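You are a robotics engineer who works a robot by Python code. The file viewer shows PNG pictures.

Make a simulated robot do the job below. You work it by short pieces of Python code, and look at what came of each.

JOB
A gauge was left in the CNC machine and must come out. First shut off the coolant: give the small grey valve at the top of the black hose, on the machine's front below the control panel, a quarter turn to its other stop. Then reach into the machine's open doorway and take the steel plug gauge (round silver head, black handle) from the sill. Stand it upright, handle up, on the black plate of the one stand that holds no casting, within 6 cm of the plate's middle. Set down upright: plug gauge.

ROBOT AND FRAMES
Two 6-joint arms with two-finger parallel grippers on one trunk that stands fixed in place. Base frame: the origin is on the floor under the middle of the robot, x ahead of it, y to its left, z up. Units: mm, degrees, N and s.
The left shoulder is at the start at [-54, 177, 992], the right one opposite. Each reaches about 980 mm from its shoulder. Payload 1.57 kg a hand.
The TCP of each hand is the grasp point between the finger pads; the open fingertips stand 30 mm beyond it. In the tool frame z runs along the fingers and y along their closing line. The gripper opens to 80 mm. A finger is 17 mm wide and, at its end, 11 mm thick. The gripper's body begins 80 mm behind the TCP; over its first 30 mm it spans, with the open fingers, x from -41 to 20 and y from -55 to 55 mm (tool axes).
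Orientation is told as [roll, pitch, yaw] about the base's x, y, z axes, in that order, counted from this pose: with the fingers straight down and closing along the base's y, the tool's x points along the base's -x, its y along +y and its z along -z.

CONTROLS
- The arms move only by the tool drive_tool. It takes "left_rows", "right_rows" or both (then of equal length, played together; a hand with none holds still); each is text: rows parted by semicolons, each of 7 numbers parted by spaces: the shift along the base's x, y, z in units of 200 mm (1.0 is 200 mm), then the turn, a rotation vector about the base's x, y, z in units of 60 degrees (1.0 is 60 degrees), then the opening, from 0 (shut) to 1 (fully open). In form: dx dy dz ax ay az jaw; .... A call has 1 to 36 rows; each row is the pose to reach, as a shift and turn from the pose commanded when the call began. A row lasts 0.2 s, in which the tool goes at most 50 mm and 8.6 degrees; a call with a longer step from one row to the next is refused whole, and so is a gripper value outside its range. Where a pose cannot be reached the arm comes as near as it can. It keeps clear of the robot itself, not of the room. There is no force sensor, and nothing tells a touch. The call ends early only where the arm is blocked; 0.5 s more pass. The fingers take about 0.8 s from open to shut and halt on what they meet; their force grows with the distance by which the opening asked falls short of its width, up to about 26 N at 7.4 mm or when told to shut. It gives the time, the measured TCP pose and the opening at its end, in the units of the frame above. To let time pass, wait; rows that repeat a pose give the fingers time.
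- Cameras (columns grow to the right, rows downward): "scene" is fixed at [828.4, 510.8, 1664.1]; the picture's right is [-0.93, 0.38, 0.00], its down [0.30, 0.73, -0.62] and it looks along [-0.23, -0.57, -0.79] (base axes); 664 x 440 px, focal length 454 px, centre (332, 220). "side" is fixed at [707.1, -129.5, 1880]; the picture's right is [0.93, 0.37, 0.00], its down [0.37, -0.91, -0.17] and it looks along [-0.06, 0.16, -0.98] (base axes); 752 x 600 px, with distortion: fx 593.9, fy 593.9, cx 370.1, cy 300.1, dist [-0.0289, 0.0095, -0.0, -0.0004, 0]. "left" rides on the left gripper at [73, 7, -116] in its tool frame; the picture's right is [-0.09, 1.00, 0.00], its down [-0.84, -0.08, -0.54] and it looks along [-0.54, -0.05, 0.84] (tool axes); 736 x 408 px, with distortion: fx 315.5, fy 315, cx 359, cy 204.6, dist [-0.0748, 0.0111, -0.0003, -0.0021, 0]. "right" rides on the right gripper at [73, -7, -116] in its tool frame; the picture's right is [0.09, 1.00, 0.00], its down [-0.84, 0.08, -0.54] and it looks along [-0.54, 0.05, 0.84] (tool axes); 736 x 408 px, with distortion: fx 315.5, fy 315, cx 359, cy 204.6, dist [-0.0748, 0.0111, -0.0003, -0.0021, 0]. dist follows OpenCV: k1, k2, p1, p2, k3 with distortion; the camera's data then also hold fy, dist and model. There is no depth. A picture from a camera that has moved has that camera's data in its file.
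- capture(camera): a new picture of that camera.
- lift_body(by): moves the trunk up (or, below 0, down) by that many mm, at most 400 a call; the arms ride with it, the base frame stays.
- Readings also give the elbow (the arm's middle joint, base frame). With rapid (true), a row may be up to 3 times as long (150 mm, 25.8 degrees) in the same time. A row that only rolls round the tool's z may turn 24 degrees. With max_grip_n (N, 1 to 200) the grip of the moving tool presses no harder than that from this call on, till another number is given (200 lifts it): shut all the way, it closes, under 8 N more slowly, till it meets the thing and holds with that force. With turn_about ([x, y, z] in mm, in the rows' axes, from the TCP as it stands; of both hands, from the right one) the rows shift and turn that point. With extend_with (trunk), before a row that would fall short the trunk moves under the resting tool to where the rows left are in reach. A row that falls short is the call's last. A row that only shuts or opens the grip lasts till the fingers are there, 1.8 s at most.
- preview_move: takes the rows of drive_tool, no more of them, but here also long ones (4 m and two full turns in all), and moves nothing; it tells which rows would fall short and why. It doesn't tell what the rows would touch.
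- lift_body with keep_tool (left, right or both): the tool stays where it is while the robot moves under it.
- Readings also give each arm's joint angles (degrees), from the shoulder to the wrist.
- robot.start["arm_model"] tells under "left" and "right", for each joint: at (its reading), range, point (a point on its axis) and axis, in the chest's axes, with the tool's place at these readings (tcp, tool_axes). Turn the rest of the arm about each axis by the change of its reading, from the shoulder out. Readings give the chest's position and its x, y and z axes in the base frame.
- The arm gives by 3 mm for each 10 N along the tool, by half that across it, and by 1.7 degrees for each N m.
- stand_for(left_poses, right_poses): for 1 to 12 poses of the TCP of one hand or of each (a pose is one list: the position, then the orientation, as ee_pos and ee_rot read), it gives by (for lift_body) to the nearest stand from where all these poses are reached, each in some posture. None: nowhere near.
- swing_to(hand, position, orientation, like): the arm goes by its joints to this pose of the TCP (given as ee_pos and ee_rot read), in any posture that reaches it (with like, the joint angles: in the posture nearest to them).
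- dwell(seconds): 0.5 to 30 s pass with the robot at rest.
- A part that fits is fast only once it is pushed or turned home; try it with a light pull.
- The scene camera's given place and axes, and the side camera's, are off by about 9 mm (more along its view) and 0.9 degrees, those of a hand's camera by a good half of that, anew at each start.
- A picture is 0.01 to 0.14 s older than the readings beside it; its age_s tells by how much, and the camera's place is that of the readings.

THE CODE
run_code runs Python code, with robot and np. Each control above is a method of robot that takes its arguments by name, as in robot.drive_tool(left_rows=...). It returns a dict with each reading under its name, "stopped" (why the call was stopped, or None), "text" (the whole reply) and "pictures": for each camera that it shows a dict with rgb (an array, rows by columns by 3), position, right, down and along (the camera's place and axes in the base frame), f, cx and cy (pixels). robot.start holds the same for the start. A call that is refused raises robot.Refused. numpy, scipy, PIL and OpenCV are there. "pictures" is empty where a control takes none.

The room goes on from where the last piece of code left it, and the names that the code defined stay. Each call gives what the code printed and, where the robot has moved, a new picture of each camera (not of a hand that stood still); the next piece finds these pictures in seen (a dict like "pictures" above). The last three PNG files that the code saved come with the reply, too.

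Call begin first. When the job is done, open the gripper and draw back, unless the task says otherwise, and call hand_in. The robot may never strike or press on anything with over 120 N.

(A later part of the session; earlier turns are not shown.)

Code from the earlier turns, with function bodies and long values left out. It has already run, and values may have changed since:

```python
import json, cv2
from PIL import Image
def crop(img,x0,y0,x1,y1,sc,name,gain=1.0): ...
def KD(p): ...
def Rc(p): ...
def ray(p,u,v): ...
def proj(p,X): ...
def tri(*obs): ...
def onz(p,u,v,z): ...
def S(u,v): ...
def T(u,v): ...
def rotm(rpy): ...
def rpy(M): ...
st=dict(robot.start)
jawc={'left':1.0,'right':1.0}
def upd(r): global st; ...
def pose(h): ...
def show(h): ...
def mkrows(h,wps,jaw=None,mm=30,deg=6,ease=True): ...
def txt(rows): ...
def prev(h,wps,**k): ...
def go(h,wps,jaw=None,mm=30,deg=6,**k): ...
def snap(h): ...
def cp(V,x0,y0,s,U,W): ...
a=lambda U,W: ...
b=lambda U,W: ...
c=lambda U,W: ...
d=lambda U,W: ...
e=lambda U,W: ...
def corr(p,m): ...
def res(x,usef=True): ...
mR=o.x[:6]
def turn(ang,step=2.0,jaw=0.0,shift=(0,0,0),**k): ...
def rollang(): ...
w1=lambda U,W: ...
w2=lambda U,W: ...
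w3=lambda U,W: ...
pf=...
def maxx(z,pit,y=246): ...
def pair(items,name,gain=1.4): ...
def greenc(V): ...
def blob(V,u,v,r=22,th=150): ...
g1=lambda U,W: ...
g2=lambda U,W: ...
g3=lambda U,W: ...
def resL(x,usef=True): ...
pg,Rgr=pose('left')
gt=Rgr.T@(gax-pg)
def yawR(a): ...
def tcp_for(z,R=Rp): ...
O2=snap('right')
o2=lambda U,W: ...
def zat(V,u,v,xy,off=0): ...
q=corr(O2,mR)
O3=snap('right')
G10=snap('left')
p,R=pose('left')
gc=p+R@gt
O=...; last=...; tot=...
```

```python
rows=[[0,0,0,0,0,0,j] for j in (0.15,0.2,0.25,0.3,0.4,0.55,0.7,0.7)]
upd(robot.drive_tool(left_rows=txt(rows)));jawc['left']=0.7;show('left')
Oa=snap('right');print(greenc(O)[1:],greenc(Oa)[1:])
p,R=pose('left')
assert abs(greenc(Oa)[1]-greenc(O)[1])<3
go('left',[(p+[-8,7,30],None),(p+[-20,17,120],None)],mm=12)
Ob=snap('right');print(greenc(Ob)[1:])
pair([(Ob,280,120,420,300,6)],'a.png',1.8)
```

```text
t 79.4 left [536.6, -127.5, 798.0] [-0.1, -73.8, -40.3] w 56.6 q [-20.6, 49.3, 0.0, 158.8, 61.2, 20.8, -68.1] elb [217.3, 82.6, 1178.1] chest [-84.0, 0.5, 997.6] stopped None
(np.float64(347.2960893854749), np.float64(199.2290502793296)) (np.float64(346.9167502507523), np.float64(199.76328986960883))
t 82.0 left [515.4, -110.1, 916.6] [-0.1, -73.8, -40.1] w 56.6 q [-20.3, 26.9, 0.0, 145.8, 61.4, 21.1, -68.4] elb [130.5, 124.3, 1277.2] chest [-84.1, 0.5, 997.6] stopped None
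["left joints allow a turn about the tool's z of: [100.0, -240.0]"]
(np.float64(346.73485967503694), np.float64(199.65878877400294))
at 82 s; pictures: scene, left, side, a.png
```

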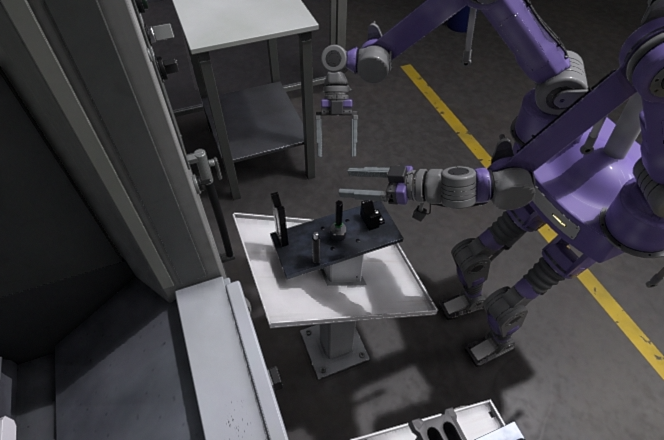

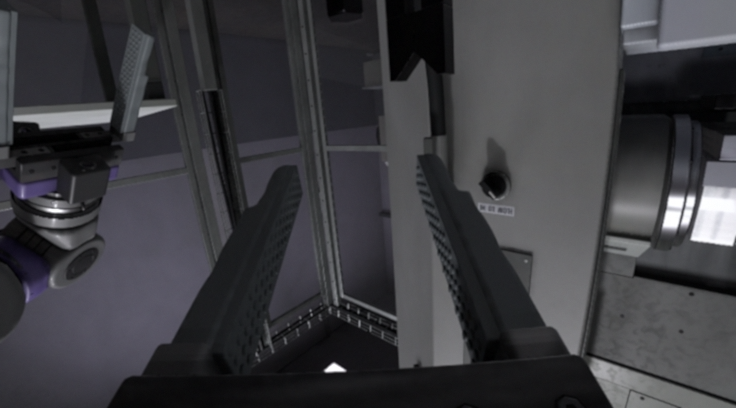

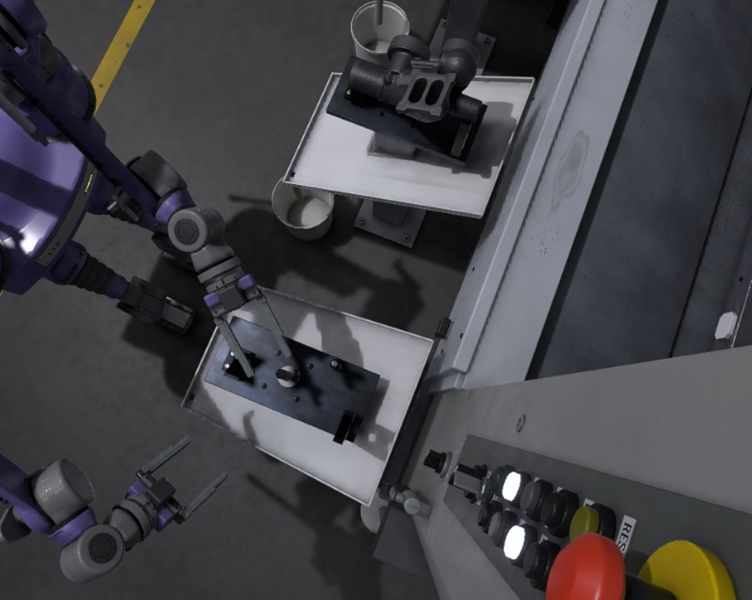

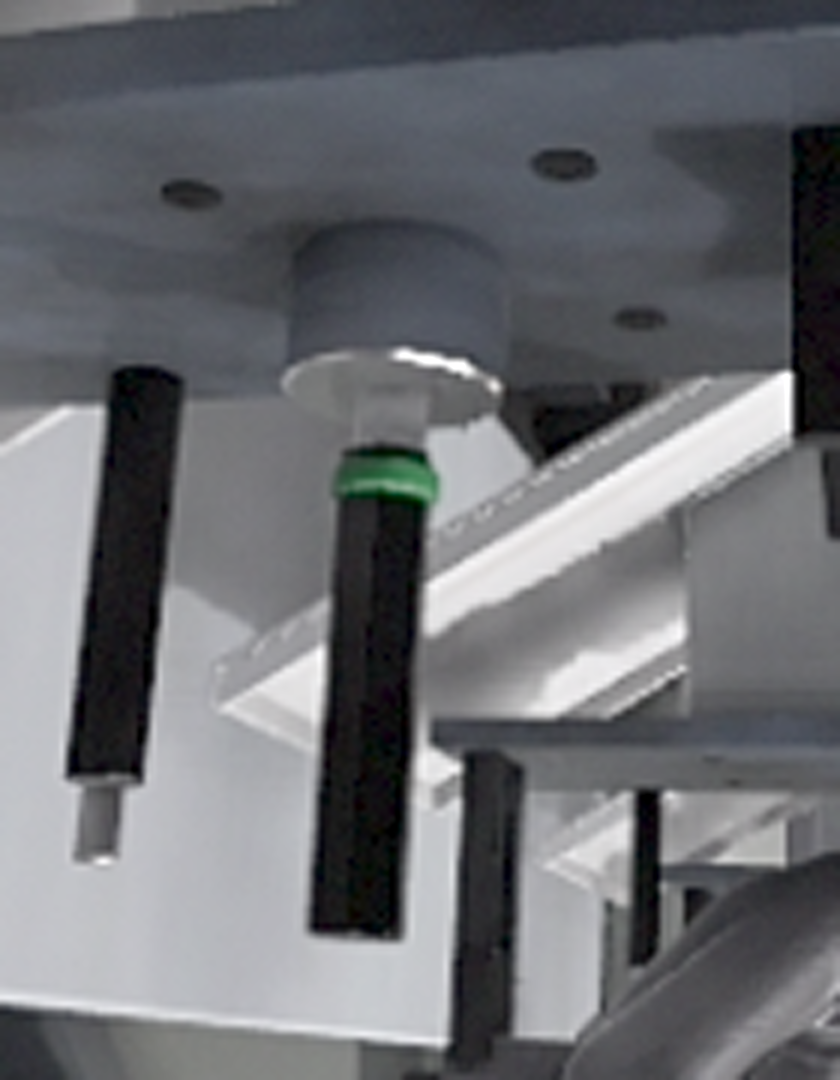

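```python
wl=[([520,-60,1020],rotm([0,-60,-25])),([485,165,1150],rotm([0,0,0]))]
go('left',wl,jaw=1.0,mm=25,deg=5)
go('right',[([470,-360,920],rotm([0,-40,50])),([560,-290,1020],rotm([0,-40,10]))],mm=25,deg=5)
F1=snap('right')
go('right',[([500,-320,1130],rotm([0,0,0]))],mm=25,deg=5)
upd(robot.dwell(seconds=2))
F2=snap('right')
q=corr(F1,mR);print(proj(q,[[791,-236,964],[791,-236,915]]))
u,v=proj(q,[791,-225,955])[0].astype(int)
pair([(F1,u-70,v-70,u+90,v+80,6)],'a.png',1.4)
r=robot.capture(camera='side')['pictures']['side'];crop(r['rgb'],190,300,400,460,5,'b.png',1.5)
print('gauge',tri((corr(Ob,mR),*greenc(Ob)[1:]),(corr(F2,mR),*proj(corr(F2,mR),[545,-135,750])[0])))
u,v=proj(corr(F2,mR),[545,-135,760])[0].astype(int);pair([(F2,u-90,max(0,v-110),u+90,v+110,5)],'c.png',1.6)
```

```text
t 86.0 left [485.8, 165.5, 1152.1] [0.0, -0.1, -0.2] w 79.7 q [-1.4, 14.8, 0.0, 67.7, -0.3, 81.7, 1.2] elb [80.0, 175.1, 1307.4] chest [-83.8, 0.7, 997.7] stopped None
["left joints allow a turn about the tool's z of: [170.0, -170.0]"]
t 89.3 right [560.7, -289.5, 1019.8] [-0.2, -39.9, 10.5] w 80.0 q [17.3, 9.5, 0.0, 103.9, 26.0, 48.1, -38.3] elb [47.1, -195.2, 1320.8] chest [-83.9, 0.5, 997.6] stopped None
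["right joints allow a turn about the tool's z of: [210.0, -130.0]"]
t 91.5 right [500.2, -319.4, 1130.6] [0.0, 0.0, -0.5] w 80.0 q [16.0, 20.9, 0.0, 69.1, 2.3, 82.3, -15.8] elb [107.8, -207.8, 1290.1] chest [-84.0, 0.5, 997.7] stopped None
["right joints allow a turn about the tool's z of: [180.0, -150.0]"]
[[352.1 213.4]
 [354.6 174.9]]
gauge (array([ 543.2, -134.3,  749.4]), array([2., 2.]))
at 93 s; pictures: scene, right, left, side, a.png, b.png, c.png
```

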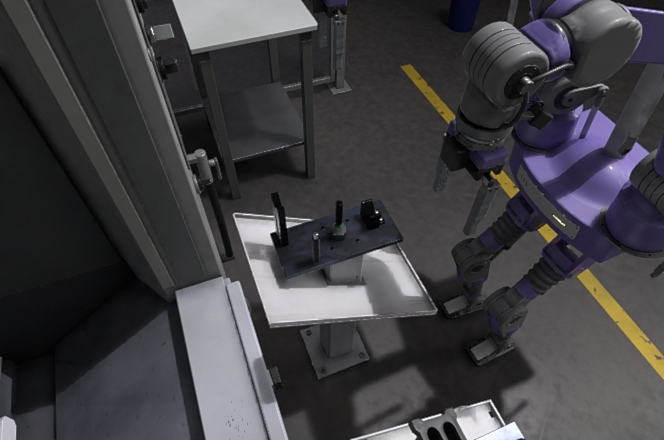

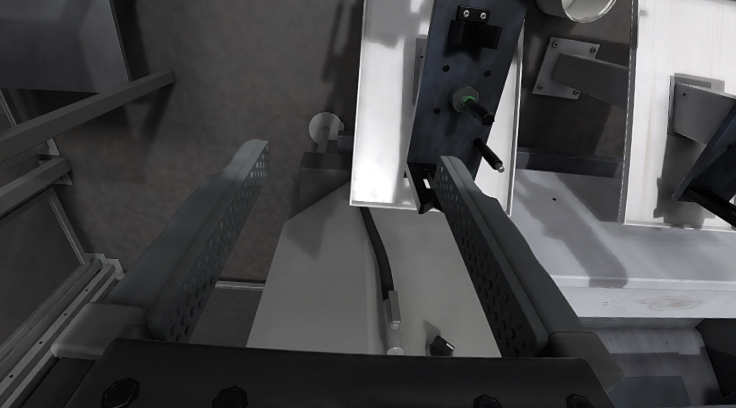

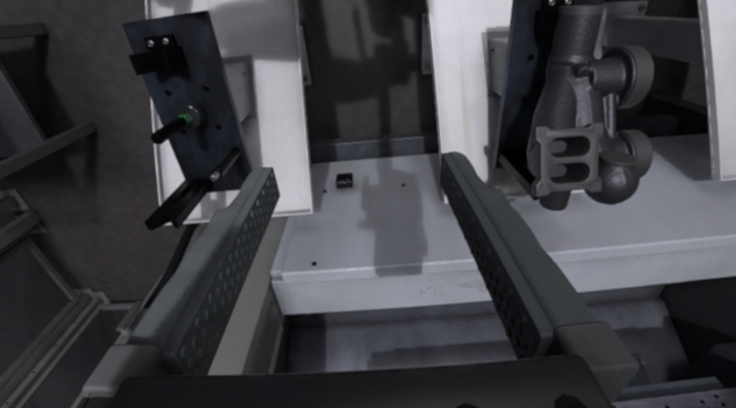

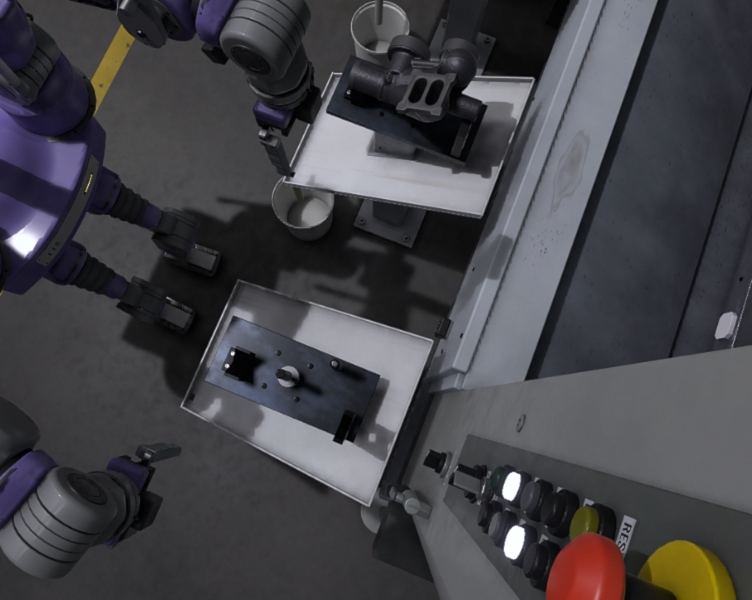

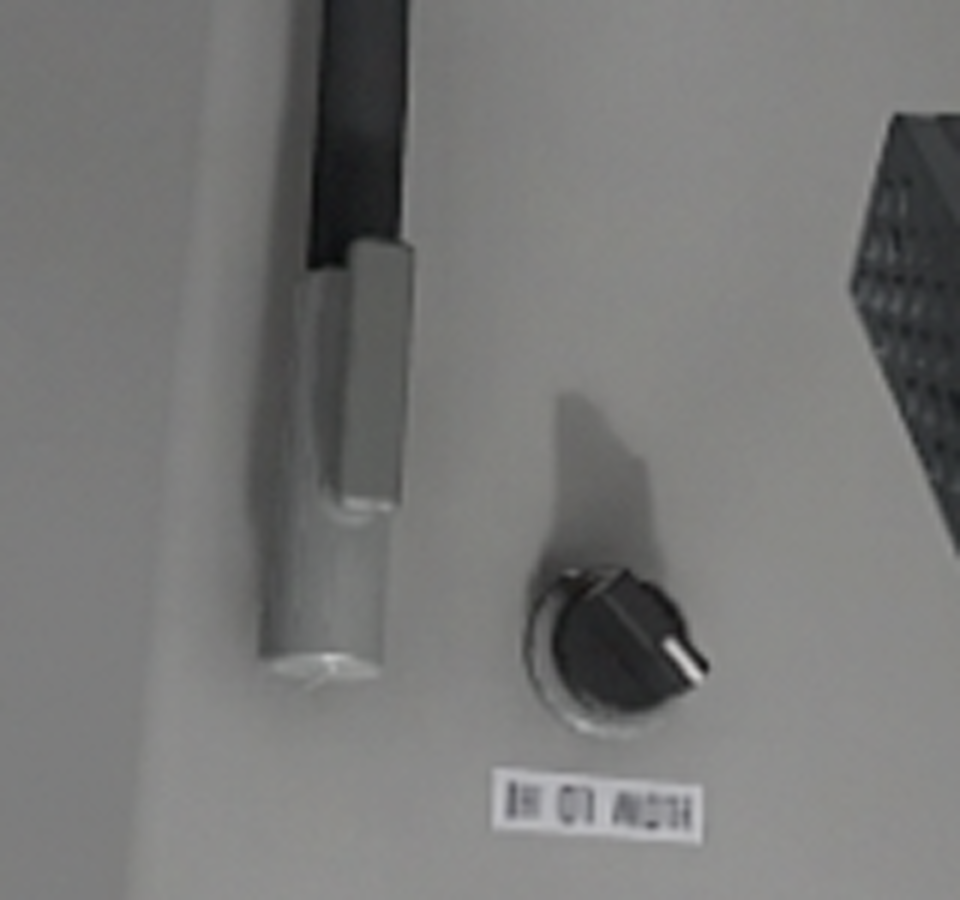

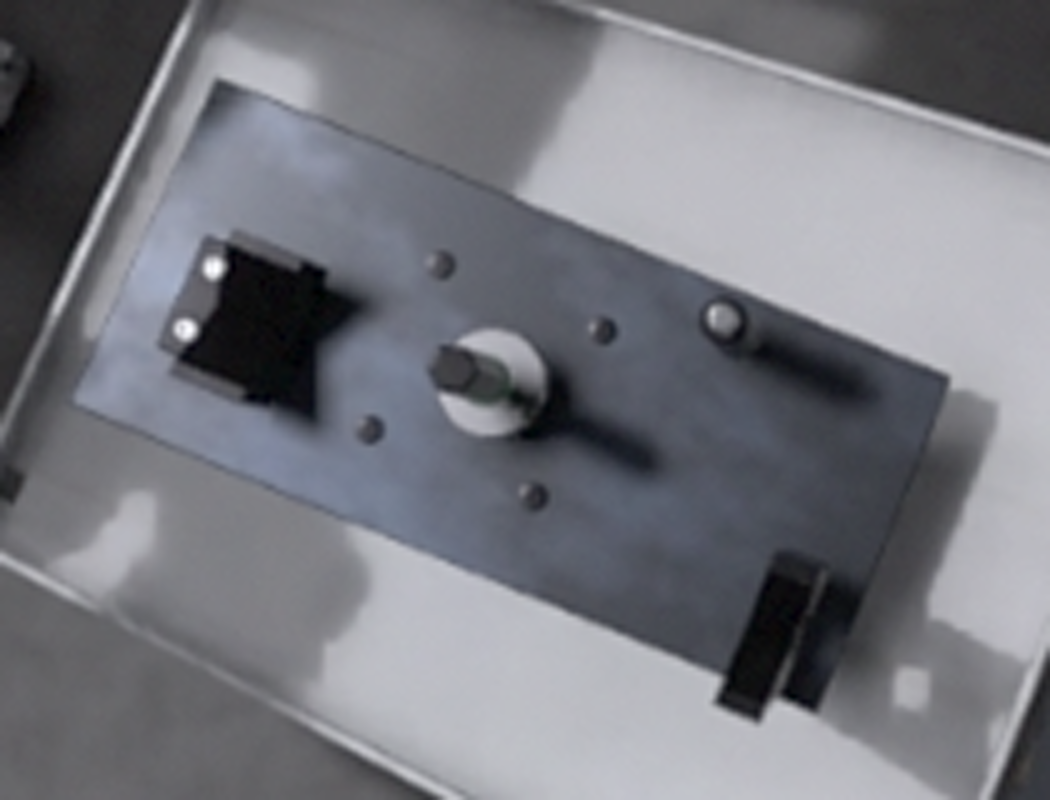

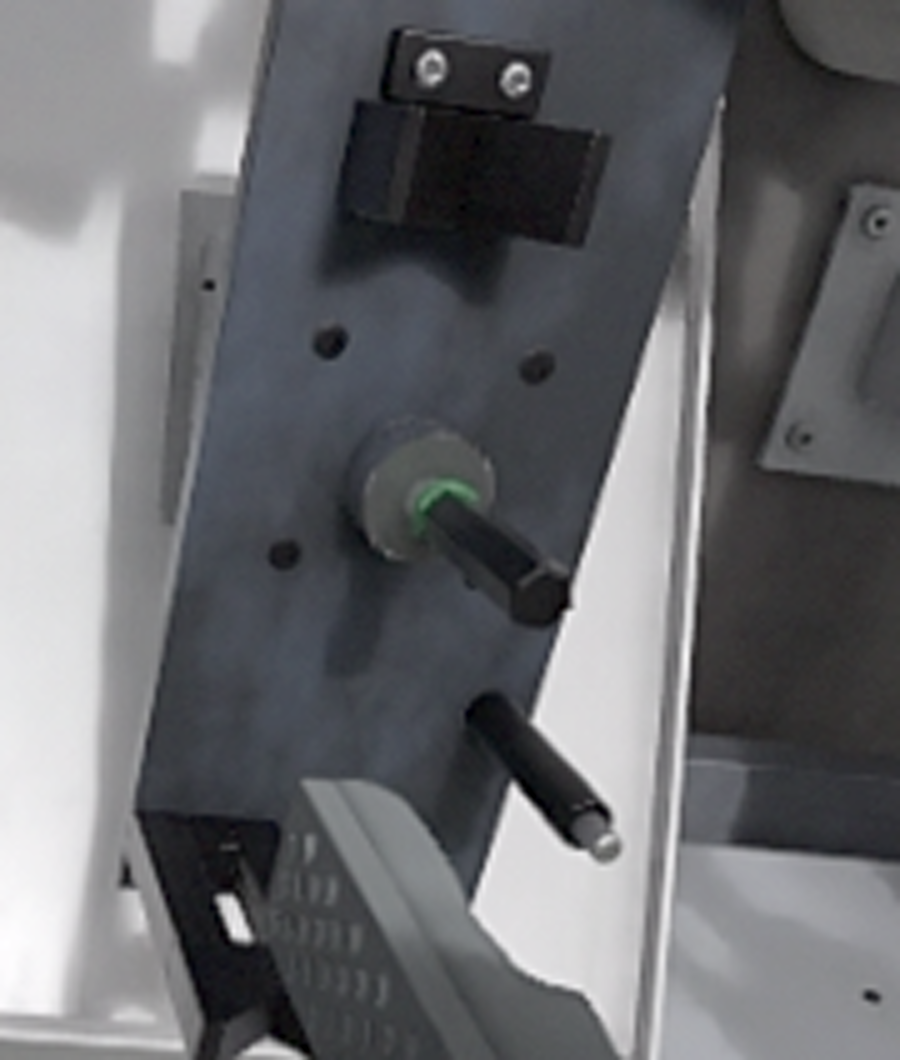

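Request:
hand_in()

```text
Handed in.
```

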